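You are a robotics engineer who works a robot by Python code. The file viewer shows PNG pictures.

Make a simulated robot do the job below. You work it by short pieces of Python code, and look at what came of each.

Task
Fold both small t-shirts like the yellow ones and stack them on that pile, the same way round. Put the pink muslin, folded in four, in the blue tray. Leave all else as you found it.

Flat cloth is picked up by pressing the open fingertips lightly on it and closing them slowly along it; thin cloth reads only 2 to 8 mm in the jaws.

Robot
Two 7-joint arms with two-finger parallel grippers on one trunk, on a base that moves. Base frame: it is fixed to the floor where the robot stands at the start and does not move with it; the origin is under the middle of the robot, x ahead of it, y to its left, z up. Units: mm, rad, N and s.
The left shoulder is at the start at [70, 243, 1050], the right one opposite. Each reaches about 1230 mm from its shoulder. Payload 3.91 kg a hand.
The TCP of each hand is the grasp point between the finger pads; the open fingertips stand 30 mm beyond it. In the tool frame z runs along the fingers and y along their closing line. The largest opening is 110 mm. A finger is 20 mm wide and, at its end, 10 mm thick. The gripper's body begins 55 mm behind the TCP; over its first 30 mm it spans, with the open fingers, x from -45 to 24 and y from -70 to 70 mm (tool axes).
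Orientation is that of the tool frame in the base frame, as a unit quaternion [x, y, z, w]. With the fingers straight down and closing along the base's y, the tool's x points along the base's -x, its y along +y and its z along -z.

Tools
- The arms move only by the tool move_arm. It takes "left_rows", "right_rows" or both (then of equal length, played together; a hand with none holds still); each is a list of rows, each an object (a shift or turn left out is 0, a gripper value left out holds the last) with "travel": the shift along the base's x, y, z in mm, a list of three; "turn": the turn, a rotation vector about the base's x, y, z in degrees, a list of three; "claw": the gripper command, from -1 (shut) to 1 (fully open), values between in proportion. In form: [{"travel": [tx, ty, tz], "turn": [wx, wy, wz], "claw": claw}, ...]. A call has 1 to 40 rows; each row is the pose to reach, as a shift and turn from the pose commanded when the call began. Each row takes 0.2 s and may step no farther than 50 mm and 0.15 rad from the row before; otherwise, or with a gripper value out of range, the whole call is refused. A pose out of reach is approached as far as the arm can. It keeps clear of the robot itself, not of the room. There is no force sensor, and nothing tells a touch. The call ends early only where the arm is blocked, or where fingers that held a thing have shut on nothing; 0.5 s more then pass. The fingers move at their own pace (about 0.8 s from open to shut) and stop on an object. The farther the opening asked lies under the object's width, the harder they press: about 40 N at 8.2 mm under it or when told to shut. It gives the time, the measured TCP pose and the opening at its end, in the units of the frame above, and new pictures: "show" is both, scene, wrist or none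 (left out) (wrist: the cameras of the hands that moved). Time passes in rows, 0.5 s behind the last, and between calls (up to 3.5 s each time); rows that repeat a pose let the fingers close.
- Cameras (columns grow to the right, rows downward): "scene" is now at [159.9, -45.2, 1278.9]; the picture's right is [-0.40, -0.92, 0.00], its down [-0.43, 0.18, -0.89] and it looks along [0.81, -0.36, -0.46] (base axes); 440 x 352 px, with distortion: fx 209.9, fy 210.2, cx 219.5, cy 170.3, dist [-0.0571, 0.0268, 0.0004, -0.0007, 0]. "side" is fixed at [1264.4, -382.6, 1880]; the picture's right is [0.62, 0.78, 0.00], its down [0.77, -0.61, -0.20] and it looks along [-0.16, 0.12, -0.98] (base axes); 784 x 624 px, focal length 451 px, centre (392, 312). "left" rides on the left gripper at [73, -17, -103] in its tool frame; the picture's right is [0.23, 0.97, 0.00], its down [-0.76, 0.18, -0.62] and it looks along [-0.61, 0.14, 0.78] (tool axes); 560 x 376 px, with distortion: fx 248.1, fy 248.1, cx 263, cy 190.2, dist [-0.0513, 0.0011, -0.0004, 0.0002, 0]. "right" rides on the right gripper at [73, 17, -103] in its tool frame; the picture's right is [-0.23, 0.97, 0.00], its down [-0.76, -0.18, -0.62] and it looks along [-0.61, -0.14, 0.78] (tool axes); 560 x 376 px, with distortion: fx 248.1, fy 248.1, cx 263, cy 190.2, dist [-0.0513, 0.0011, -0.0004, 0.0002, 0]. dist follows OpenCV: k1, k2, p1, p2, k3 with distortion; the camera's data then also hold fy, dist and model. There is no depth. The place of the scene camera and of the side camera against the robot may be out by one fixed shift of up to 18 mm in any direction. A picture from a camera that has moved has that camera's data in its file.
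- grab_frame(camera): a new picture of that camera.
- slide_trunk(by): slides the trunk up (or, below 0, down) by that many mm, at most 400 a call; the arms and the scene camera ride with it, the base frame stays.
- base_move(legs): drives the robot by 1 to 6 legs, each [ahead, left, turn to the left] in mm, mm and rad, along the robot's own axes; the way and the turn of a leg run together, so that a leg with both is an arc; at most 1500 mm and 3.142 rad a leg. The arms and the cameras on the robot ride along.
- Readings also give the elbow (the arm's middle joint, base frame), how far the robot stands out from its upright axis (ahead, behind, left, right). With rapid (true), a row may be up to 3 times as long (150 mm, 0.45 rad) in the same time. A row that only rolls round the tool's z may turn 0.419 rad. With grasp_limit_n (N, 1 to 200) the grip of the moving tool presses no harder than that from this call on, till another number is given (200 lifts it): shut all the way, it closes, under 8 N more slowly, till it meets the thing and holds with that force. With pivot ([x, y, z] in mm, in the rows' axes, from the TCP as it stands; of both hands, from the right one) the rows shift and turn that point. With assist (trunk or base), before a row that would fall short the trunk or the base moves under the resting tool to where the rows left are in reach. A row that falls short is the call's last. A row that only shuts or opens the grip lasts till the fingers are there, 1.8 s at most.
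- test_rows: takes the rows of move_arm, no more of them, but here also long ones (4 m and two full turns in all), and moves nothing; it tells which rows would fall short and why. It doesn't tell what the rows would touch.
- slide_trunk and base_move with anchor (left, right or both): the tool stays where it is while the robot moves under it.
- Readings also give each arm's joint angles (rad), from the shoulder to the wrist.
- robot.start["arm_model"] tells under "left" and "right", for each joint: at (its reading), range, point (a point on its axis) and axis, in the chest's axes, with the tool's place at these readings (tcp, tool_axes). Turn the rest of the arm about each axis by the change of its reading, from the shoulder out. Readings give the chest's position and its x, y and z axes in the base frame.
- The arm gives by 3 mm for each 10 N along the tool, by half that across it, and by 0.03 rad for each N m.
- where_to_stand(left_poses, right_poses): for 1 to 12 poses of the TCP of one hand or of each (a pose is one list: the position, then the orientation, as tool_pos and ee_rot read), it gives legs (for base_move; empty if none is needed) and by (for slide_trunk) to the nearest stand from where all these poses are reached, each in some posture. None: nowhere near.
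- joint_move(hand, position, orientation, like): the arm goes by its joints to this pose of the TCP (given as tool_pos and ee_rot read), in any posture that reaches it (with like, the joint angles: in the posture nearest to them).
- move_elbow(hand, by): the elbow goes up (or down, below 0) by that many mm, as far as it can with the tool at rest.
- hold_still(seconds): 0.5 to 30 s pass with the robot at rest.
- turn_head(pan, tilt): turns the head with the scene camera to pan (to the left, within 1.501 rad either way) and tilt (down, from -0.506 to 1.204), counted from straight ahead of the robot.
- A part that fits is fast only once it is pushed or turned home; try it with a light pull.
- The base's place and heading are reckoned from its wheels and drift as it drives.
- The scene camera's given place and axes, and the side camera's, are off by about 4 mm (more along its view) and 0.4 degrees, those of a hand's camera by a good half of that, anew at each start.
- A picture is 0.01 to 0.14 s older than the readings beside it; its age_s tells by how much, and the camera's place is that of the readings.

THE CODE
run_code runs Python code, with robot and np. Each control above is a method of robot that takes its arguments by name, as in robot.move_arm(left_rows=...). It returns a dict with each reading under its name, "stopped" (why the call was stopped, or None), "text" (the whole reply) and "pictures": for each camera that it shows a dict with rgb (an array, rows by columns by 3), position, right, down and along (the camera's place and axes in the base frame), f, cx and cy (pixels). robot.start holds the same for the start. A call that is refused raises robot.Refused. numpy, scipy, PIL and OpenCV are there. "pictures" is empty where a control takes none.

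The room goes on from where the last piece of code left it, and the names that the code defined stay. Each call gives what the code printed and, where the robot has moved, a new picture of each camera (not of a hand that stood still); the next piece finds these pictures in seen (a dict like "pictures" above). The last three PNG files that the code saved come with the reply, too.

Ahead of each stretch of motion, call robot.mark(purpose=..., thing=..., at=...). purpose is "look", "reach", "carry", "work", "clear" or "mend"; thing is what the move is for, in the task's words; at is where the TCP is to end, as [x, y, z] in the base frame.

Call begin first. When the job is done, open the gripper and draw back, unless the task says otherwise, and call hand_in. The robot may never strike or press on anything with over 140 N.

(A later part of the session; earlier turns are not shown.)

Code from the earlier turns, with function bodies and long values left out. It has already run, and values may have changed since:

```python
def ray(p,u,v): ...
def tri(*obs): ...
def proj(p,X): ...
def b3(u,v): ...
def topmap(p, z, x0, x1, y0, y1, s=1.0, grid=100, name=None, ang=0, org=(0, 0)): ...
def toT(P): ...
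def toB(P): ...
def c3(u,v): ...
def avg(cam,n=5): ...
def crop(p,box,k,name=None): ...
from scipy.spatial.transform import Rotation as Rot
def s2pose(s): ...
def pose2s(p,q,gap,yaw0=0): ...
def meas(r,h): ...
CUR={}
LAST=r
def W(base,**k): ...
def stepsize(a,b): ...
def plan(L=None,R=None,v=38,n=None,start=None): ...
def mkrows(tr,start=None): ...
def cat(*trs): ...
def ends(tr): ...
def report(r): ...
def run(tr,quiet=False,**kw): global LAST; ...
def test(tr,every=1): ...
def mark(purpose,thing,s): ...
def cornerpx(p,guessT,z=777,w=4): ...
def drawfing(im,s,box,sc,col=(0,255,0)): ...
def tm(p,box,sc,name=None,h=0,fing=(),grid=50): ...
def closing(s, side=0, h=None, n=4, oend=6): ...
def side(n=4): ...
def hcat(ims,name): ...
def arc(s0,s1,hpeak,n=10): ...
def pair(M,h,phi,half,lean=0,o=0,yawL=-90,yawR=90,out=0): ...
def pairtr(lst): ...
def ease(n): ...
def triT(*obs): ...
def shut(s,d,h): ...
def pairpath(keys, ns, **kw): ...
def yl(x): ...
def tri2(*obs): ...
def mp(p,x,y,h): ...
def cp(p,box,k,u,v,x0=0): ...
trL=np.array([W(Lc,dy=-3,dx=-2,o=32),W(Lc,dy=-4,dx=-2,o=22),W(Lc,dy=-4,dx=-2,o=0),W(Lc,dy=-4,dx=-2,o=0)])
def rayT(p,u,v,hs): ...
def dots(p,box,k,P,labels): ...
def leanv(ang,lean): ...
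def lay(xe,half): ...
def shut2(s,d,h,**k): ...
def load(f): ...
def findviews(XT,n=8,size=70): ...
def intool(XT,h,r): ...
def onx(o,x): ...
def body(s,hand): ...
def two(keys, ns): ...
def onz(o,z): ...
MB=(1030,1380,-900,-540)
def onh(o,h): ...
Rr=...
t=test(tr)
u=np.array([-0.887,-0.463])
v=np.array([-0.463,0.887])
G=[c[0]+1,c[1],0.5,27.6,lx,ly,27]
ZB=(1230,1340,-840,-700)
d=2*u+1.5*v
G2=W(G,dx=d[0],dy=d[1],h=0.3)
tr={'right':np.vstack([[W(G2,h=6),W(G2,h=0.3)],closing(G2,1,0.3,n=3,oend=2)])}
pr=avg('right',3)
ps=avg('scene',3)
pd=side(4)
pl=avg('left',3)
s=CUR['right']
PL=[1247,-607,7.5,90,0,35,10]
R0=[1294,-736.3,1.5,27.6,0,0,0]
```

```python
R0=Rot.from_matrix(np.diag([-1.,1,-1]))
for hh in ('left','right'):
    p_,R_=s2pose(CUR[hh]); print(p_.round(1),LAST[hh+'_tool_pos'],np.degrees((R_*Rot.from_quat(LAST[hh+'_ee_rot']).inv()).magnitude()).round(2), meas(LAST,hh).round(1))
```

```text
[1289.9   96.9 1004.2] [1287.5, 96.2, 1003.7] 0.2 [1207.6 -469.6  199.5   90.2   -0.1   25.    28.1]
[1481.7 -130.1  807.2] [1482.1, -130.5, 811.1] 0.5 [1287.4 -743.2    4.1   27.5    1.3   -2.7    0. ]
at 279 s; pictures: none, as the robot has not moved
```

```python
s=CUR['right']
PL=[1247,-607,7.5,90,0,35,10]
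RS=[1294,-736.3,1.5,27.6,0,0,0]
trL=plan(L=[W(PL,h=50,dy=12),PL],v=[45,18])
N=len(trL['left'])
rows_=[s]*(N-4)+[W(s,h=9,lx=.8,ly=-1.5),W(RS,h=9),W(RS,h=4),RS]
tr={'left':trL['left'],'right':np.array(rows_,float)}
drag=plan(R=[[1303,-760,1.5,19,0,0,0],[1302,-790,1.5,10,0,0,0],[1293.5,-819,1.5,2,0,0,0]],n=[3,3,4],start={'right':np.array(RS,float)})
t=test(tr); print(N)
if 'every row' in t['text']:
    mark('mend','pink muslin',PL); r=run(tr)
    if not r['stopped']:
        mark('mend','pink muslin',drag['right'][-1]); r=run(drag)
    pr=avg('right',3); pd=side(3); ps=avg('scene',3); pl=avg('left',3)
    hcat([tm(pr,MB,2.4,h=5),tm(pd,MB,2.4,h=5)],'c.png')
    hcat([crop(ps,(150,115,240,185),10),tm(pl,MB,2.4,h=5)],'c2.png')
```

```text
9 rows: every row is in reach
9
left cmd [1247.  -607.     7.5   90.     0.    35.    10. ] meas [1244.8 -606.7   10.5   90.1   -0.    35.3    9.4] elbow [ 925. -116. 1114.] q [ 0.86  0.88 -1.38  1.81  1.5  -0.86  2.28]
right cmd [1294.  -736.3    1.5   27.6    0.     0.     0. ] meas [1293.4 -736.7    4.2   27.5   -0.2   -0.     0. ] elbow [ 1161. -1163.  1243.] q [ 1.39  0.39 -2.    1.65  1.32 -1.09  0.9 ]
t 280.8 stopped None chest [ 593. -756. 1352.]
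left cmd [1247.  -607.     7.5   90.     0.    35.    10. ] meas [1245.3 -607.1   10.5   90.2   -0.1   35.5    9.4] elbow [ 925. -116. 1113.] q [ 0.86  0.88 -1.38  1.81  1.51 -0.86  2.28]
right cmd [1293.5 -819.     1.5    2.     0.     0.     0. ] meas [1293.6 -817.9    4.2    2.    -0.2    0.     0. ] elbow [ 1134. -1234.  1245.] q [ 1.38  0.53 -1.99  1.71  1.3  -1.09  1.27]
t 283.3 stopped None chest [ 593. -757. 1351.]
at 283 s; pictures: scene, right, left, side, c.png, c2.png
```

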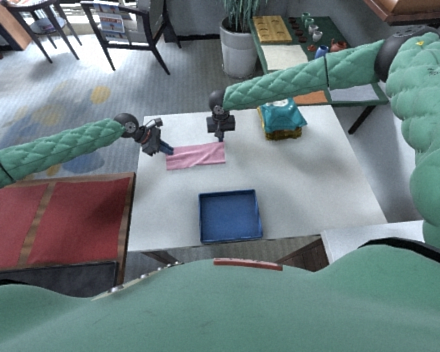

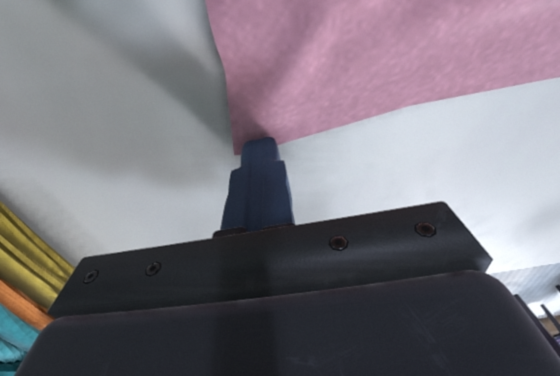

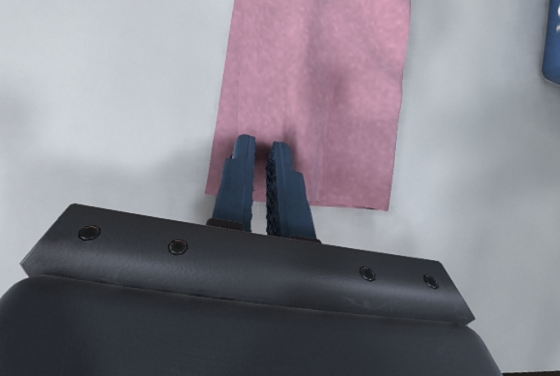

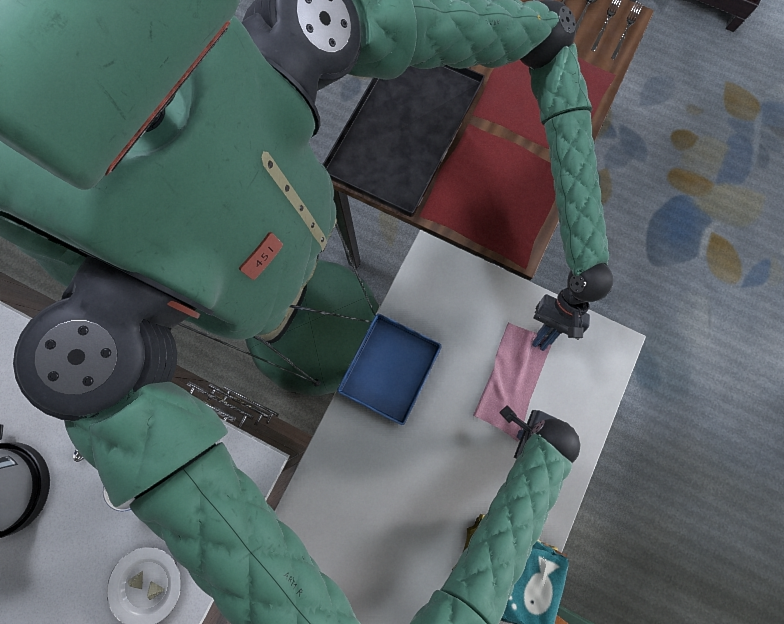

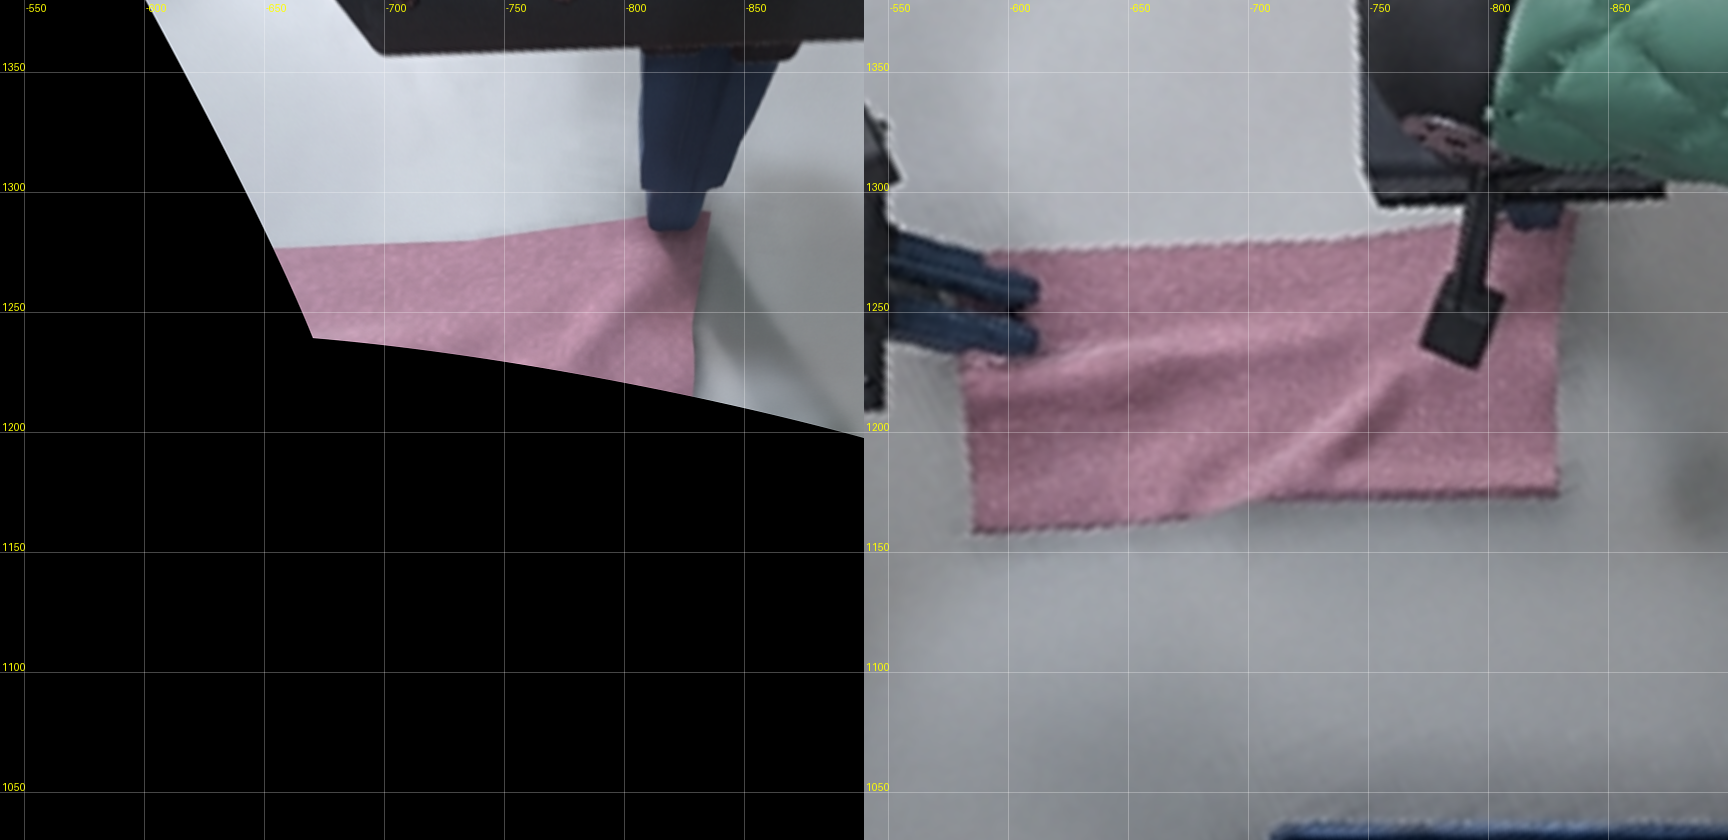

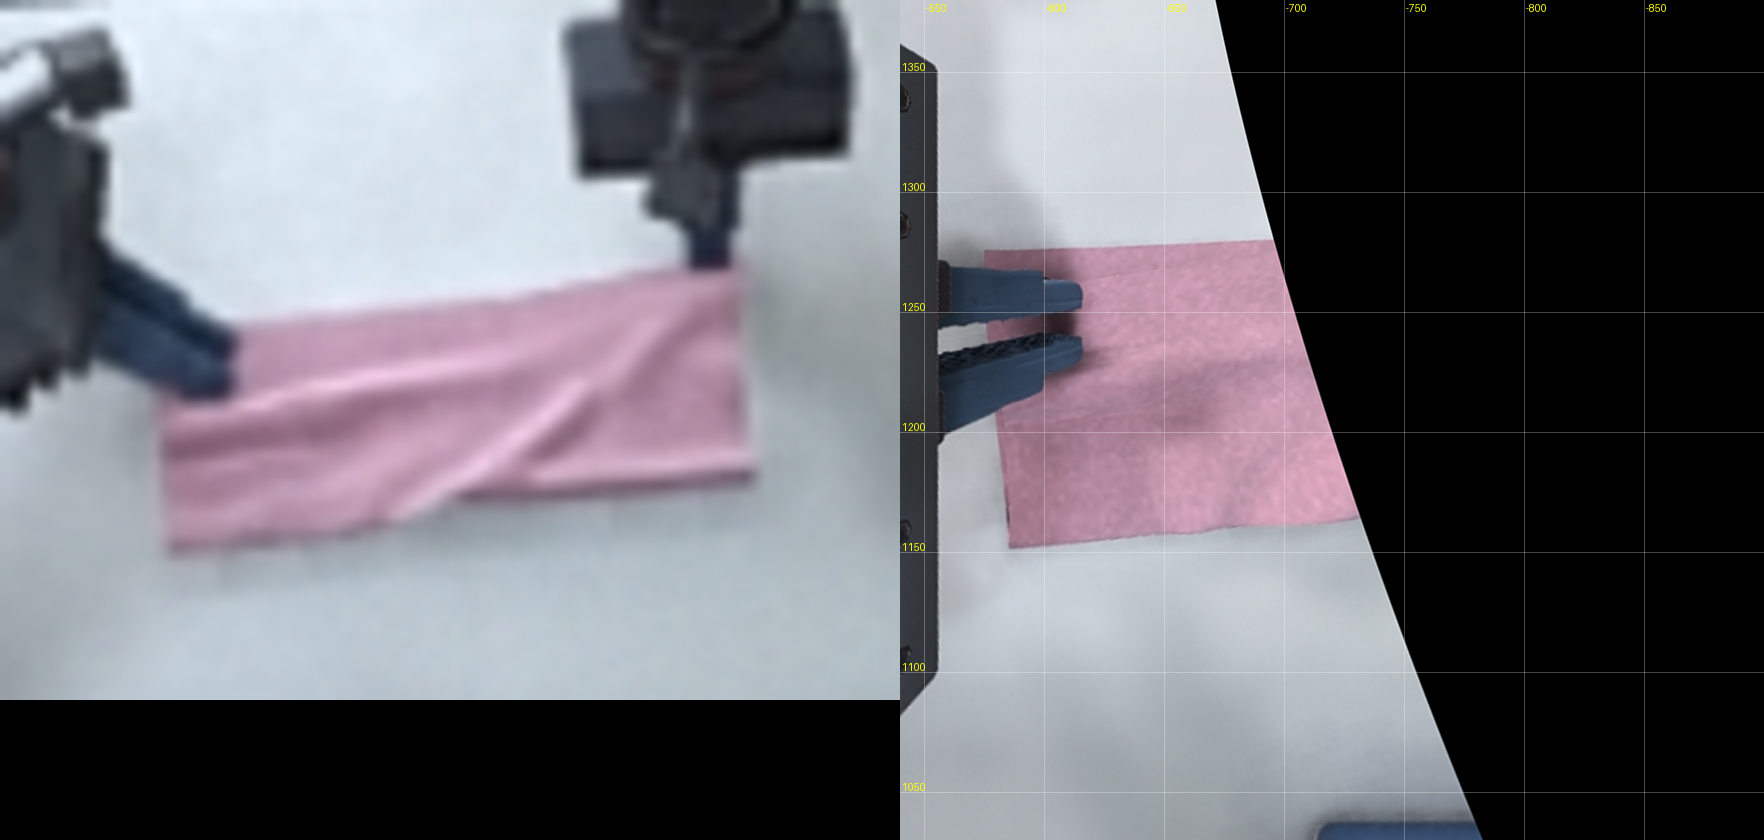

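```python
sL=CUR['left']; sR=CUR['right']
G=[1222,-704,0.5,3,0,0,64]
tr=plan(L=[W(sL,h=42,dy=8),[1225,-510,150,90,0,28,10],[1210,-470,200,90,0,25,10]],R=[W(sR,h=34,dx=-2,dy=3,o=14),W(G,h=52,dx=16,dy=-28,o=56),W(G,h=30)],n=[2,4,3])
t=test(tr)
if 'every row' in t['text']:
    mark('reach','pink muslin',G); r=run(tr)
    pr=avg('right',3); pd=side(3); ps=avg('scene',3); pl=avg('left',3)
    hcat([tm(pr,MB,2.4,h=5,fing=[meas(r,'right')]),tm(pd,MB,2.4,h=5)],'c.png')
    crop(pr,(20,0,520,250),3,'c3.png')
```

```text
9 rows: every row is in reach
left cmd [1210. -470.  200.   90.    0.   25.   10.] meas [1208.3 -469.8  200.5   90.3    0.    24.8    9.7] elbow [ 850.  -25. 1241.] q [ 1.05  1.18 -1.3   2.08  1.59 -1.15  2.37]
right cmd [1222. -704.   30.    3.    0.    0.   64.] meas [1221.5 -705.1   30.     2.9   -0.1    0.2   63. ] elbow [ 1164. -1158.  1244.] q [ 1.39  0.38 -1.98  1.8   1.26 -1.16  1.5 ]
t 285.6 stopped None chest [ 594. -755. 1351.]
at 286 s; pictures: scene, right, left, side, c.png, c3.png
```

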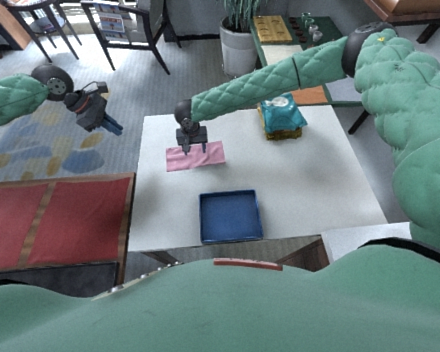

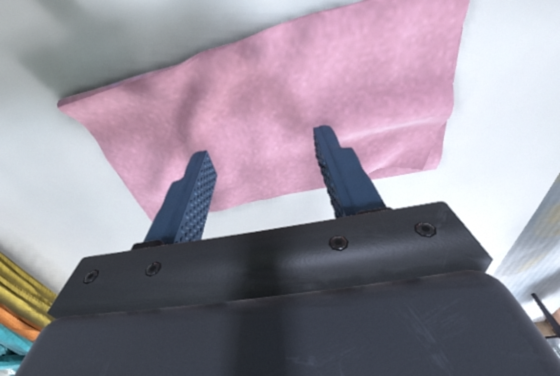

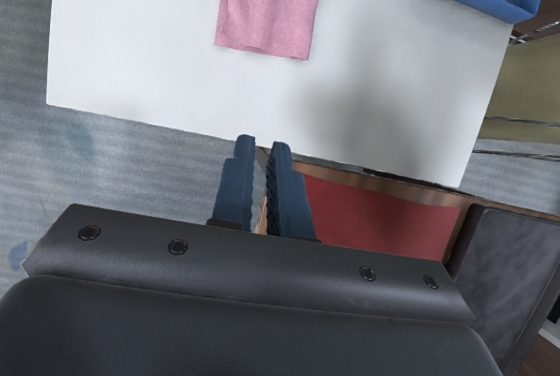

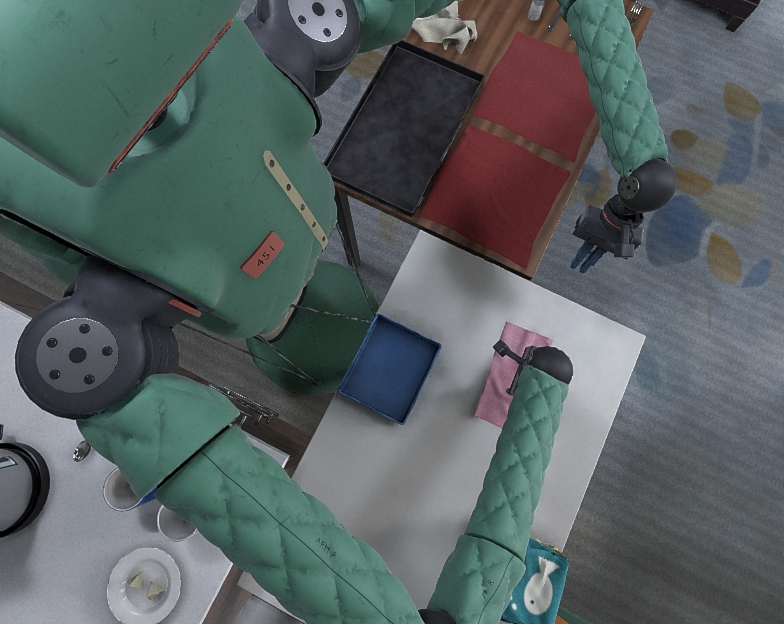

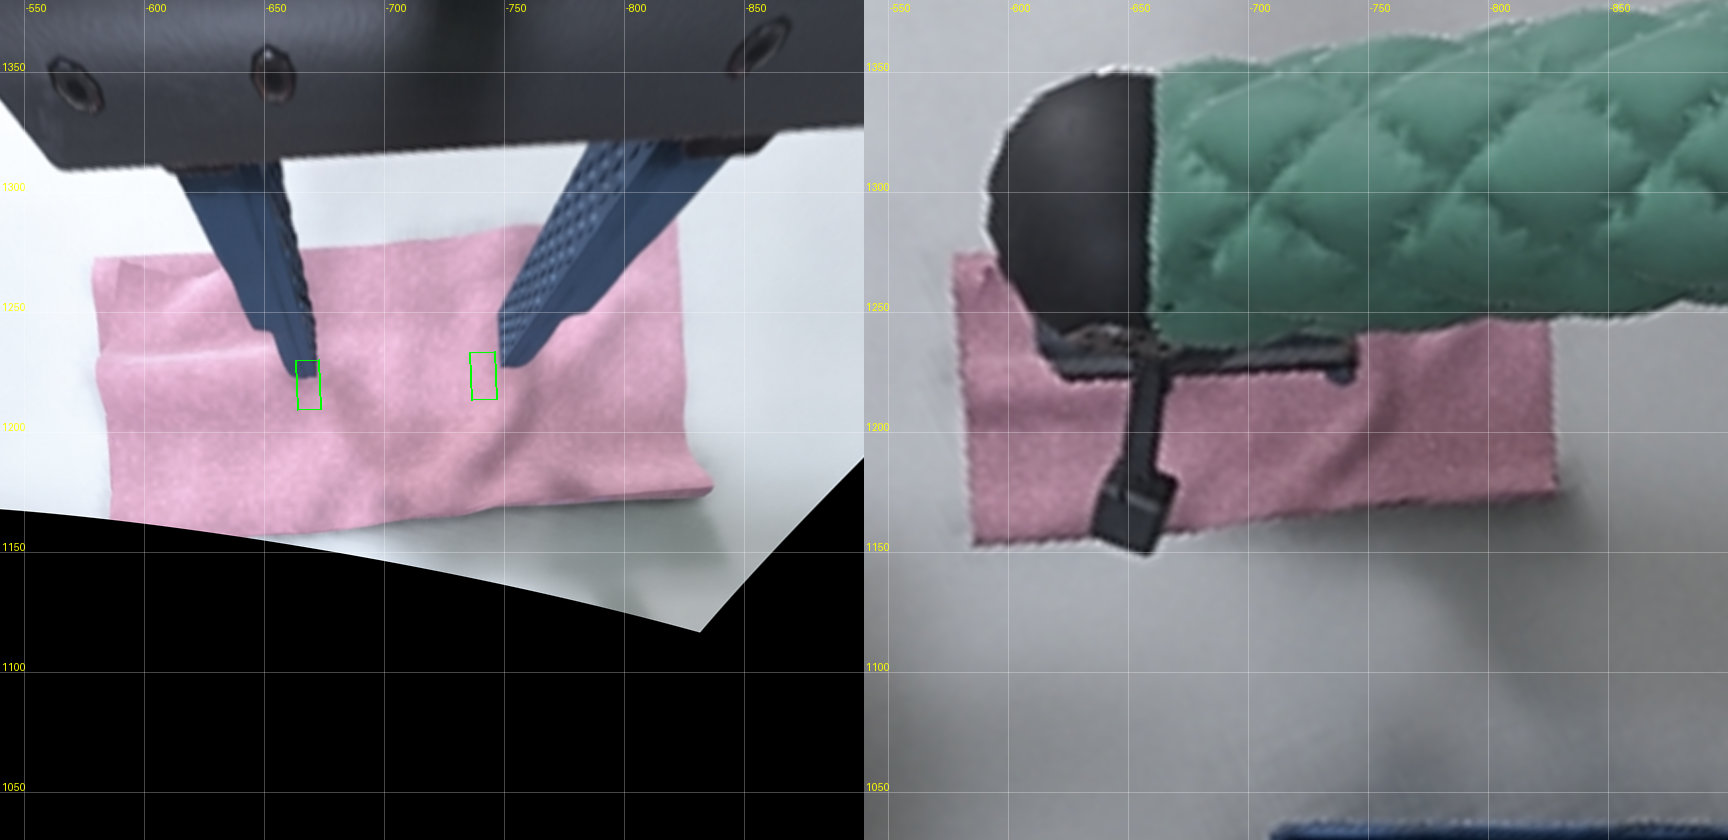

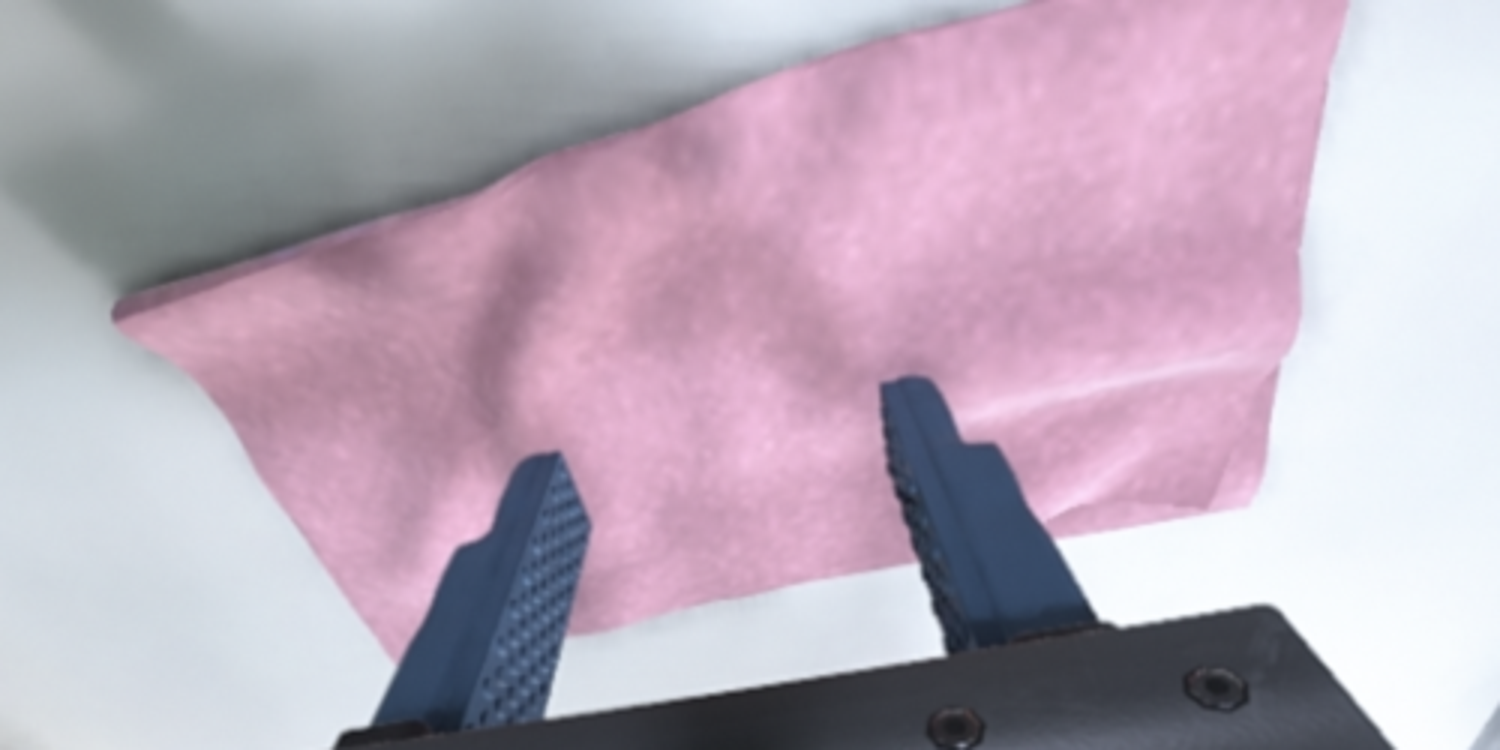

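```python
G=[1222.5,-703,0.5,3.5,0,0,64]
tr={'right':np.array([W(G,h=14),W(G,h=4),W(G)]+[W(G,o=o_) for o_ in (55,45,35,25,15,0,0)])}
mark('reach','pink muslin',G); r=run(tr)
pr=avg('right',3); pd=side(3); ps=avg('scene',3)
hcat([tm(pr,MB,2.4,h=5),tm(pd,MB,2.4,h=5)],'c.png')
crop(pr,(20,0,520,250),3,'c3.png')
```

```text
left cmd [1210. -470.  200.   90.    0.   25.   10.] meas [1207.8 -469.6  200.    90.1    0.    24.8    9.7] elbow [ 851.  -25. 1241.] q [ 1.05  1.18 -1.31  2.08  1.59 -1.15  2.36]
right cmd [1222.5 -703.     0.5    3.5    0.     0.     0. ] meas [1222.5 -703.     4.4    3.4   -0.1    0.     5.4] elbow [ 1160. -1153.  1225.] q [ 1.35  0.37 -1.98  1.77  1.24 -1.14  1.48]
t 293.6 stopped None chest [ 593. -755. 1351.]
at 294 s; pictures: scene, right, side, c.png, c3.png
```

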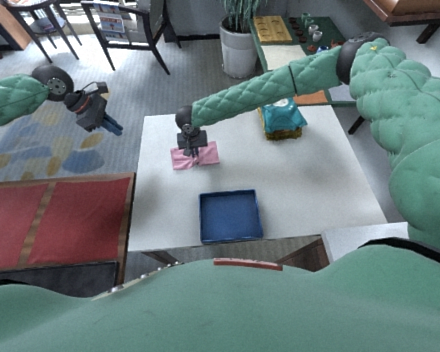

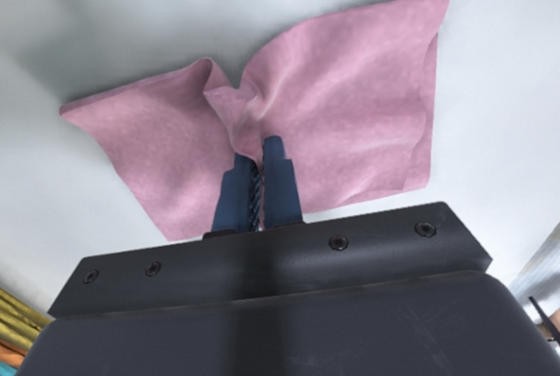

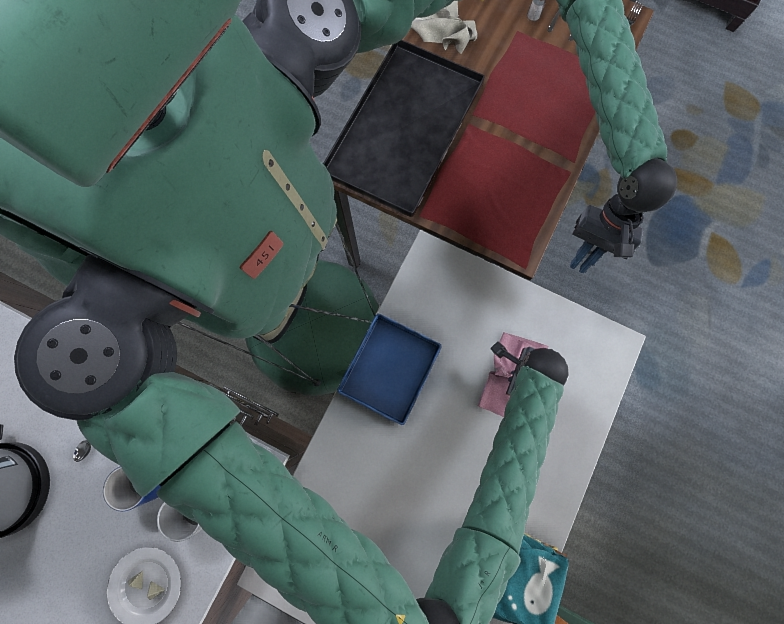

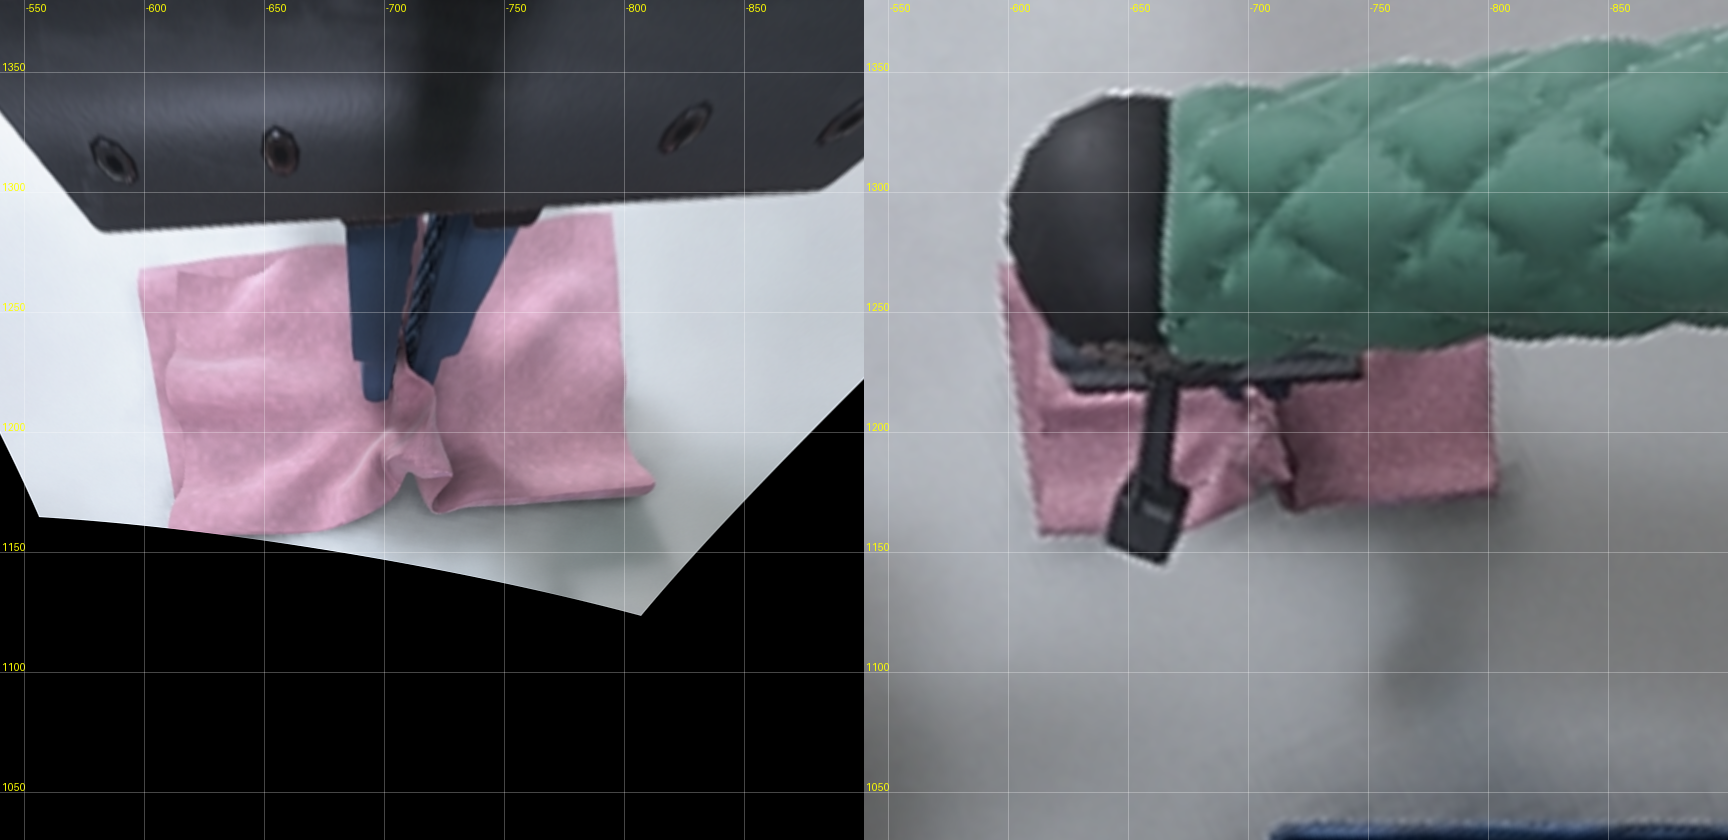

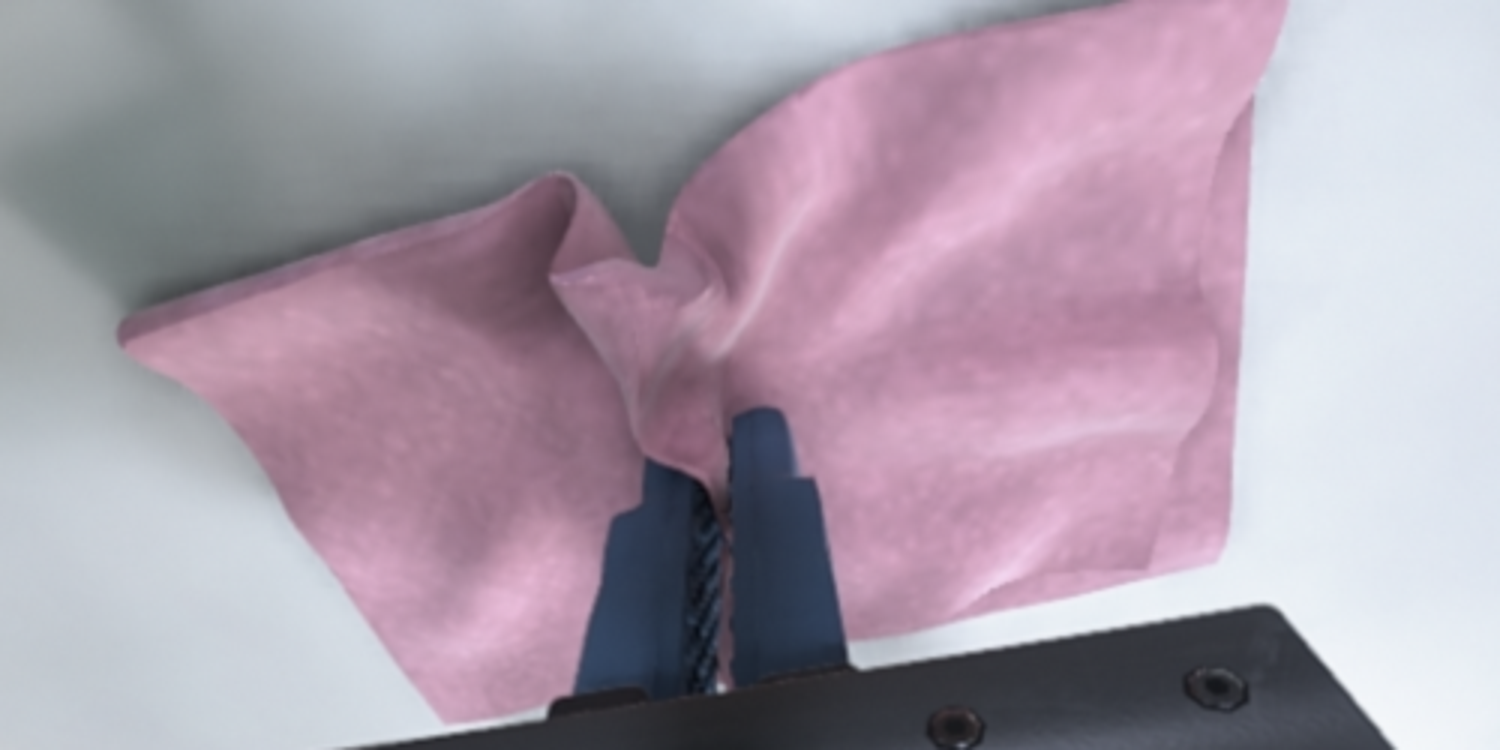

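```python
s=CUR['right']
e=W(s,h=60,dx=-3)
mark('work','pink muslin',e); r=run(plan(R=[e],n=[4]))
pr=avg('right',3); pd=side(3); ps=avg('scene',3); pl=avg('left',3)
hcat([crop(ps,(150,115,240,185),8),crop(pd,(455,305,570,440),6)],'c.png')
crop(pr,(80,0,460,240),4,'c3.png')
```

```text
left cmd [1210. -470.  200.   90.    0.   25.   10.] meas [1208.  -469.3  199.8   90.2   -0.    24.9    9.7] elbow [ 850.  -25. 1241.] q [ 1.05  1.18 -1.31  2.08  1.59 -1.15  2.36]
right cmd [1219.5 -703.    60.     3.5    0.     0.     0. ] meas [1218.4 -703.2   59.9    3.5    0.1    0.1    2.5] elbow [ 1165. -1164.  1261.] q [ 1.42  0.39 -1.96  1.84  1.29 -1.18  1.49]
t 294.9 stopped None chest [ 594. -754. 1351.]
at 295 s; pictures: scene, right, side, c.png, c3.png
```

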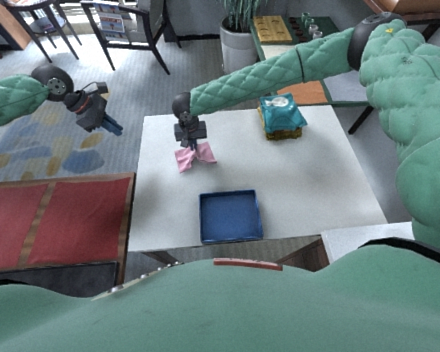

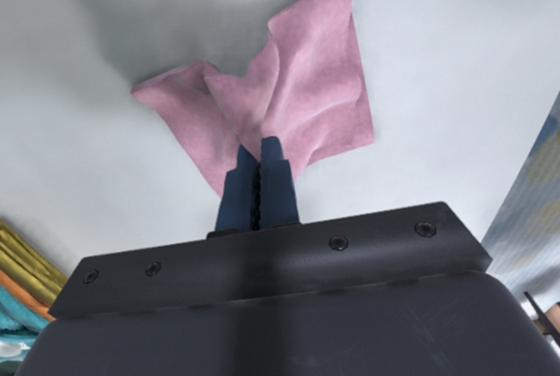

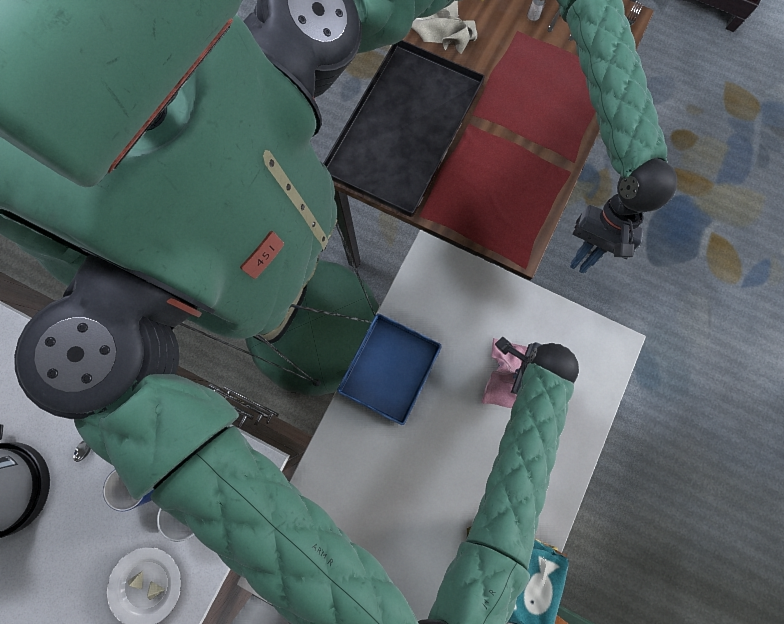

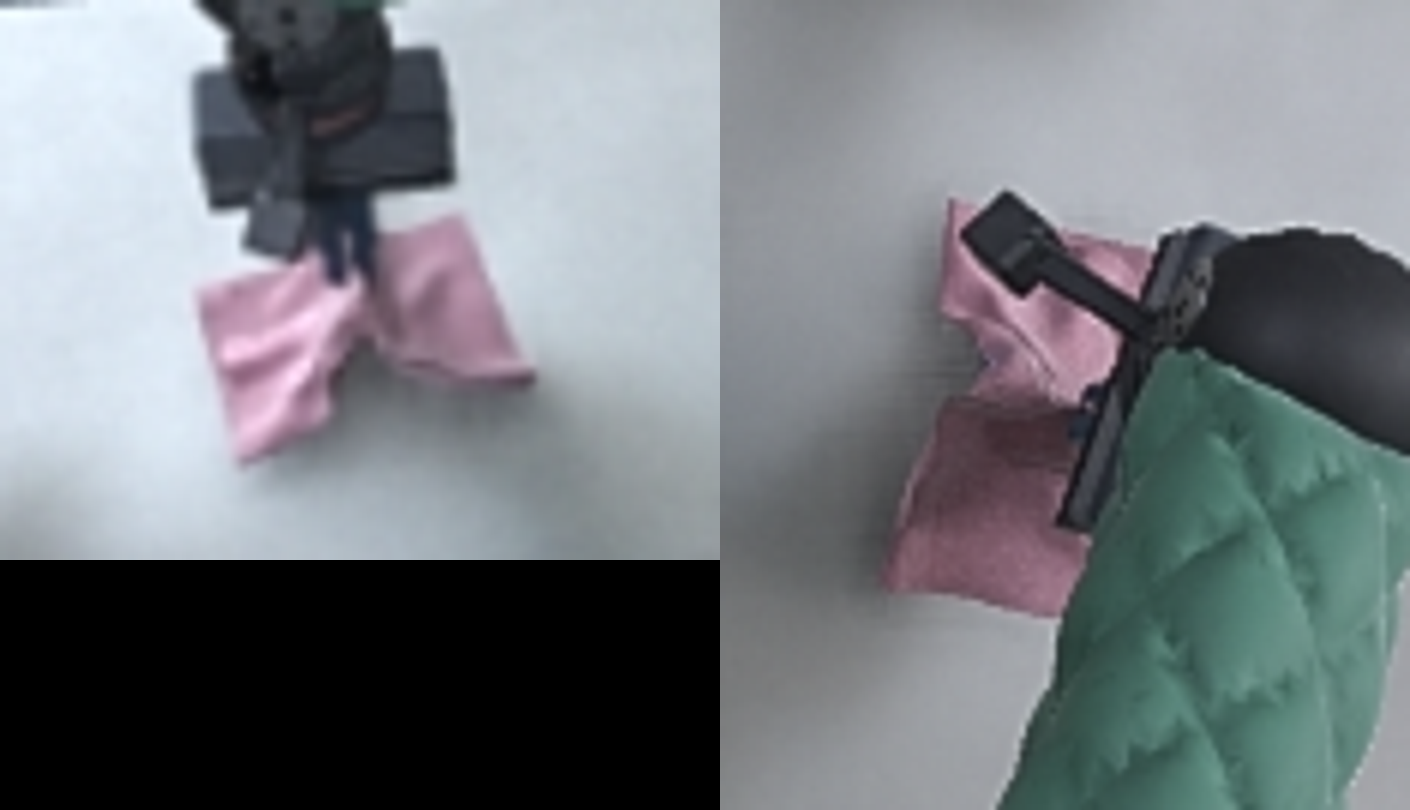

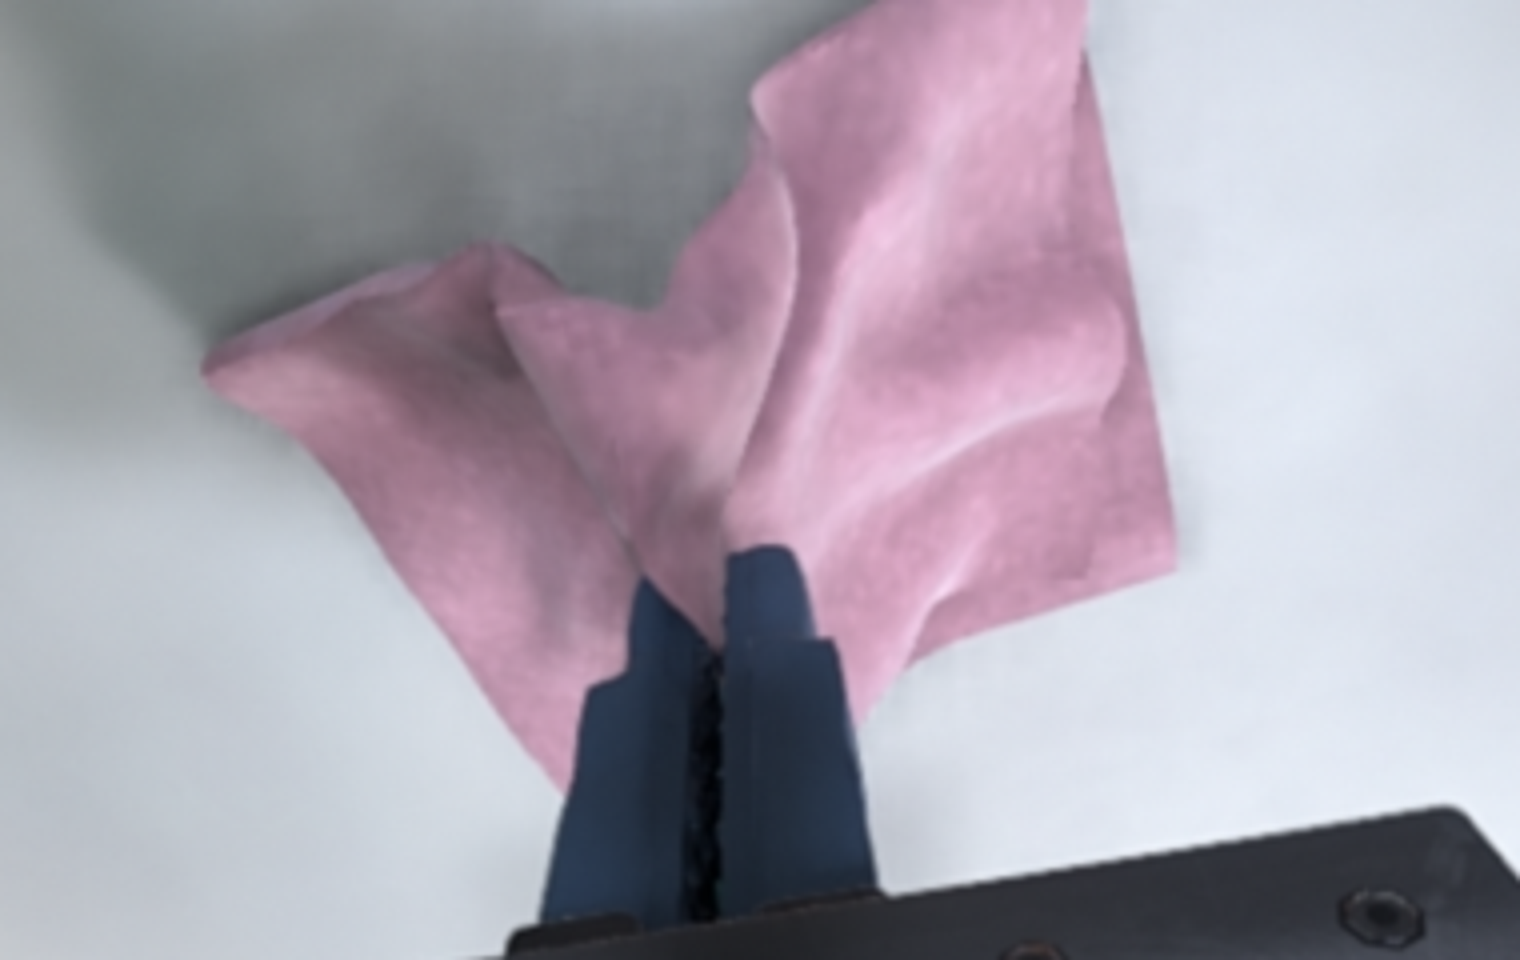

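```python
s=CUR['right']
TB=(830,1070,-950,-680)
tm(pd,TB,3,'t.png',h=33,grid=25)
e=[1000,-630,135,1,0,0,0]
tr=plan(R=[W(s,h=128,dx=-18,dy=4),W(s,h=142,x=1100,y=-660,yaw=2),e],v=32)
t=test(tr)
if 'every row' in t['text']:
    mark('carry','pink muslin',e); r=run(tr)
    pr=avg('right',3); pd=side(3); ps=avg('scene',3); pl=avg('left',3)
    hcat([crop(ps,(130,140,230,240),8),crop(pd,(400,270,510,380),7)],'c.png')
    crop(pr,(80,0,460,240),4,'c3.png')
```

```text
11 rows: every row is in reach
left cmd [1210. -470.  200.   90.    0.   25.   10.] meas [1207.9 -469.3  200.    90.1    0.    24.8    9.7] elbow [ 851.  -25. 1241.] q [ 1.05  1.18 -1.31  2.08  1.59 -1.15  2.37]
right cmd [1000. -630.  135.    1.    0.    0.    0.] meas [ 998.9 -630.7  134.8    1.2   -0.2    0.4    2.5] elbow [ 1185. -1077.  1263.] q [ 1.43  0.22 -1.94  2.2   1.21 -1.35  2.04]
t 297.4 stopped None chest [ 593. -753. 1351.]
at 298 s; pictures: scene, right, side, t.png, c.png, c3.png
```

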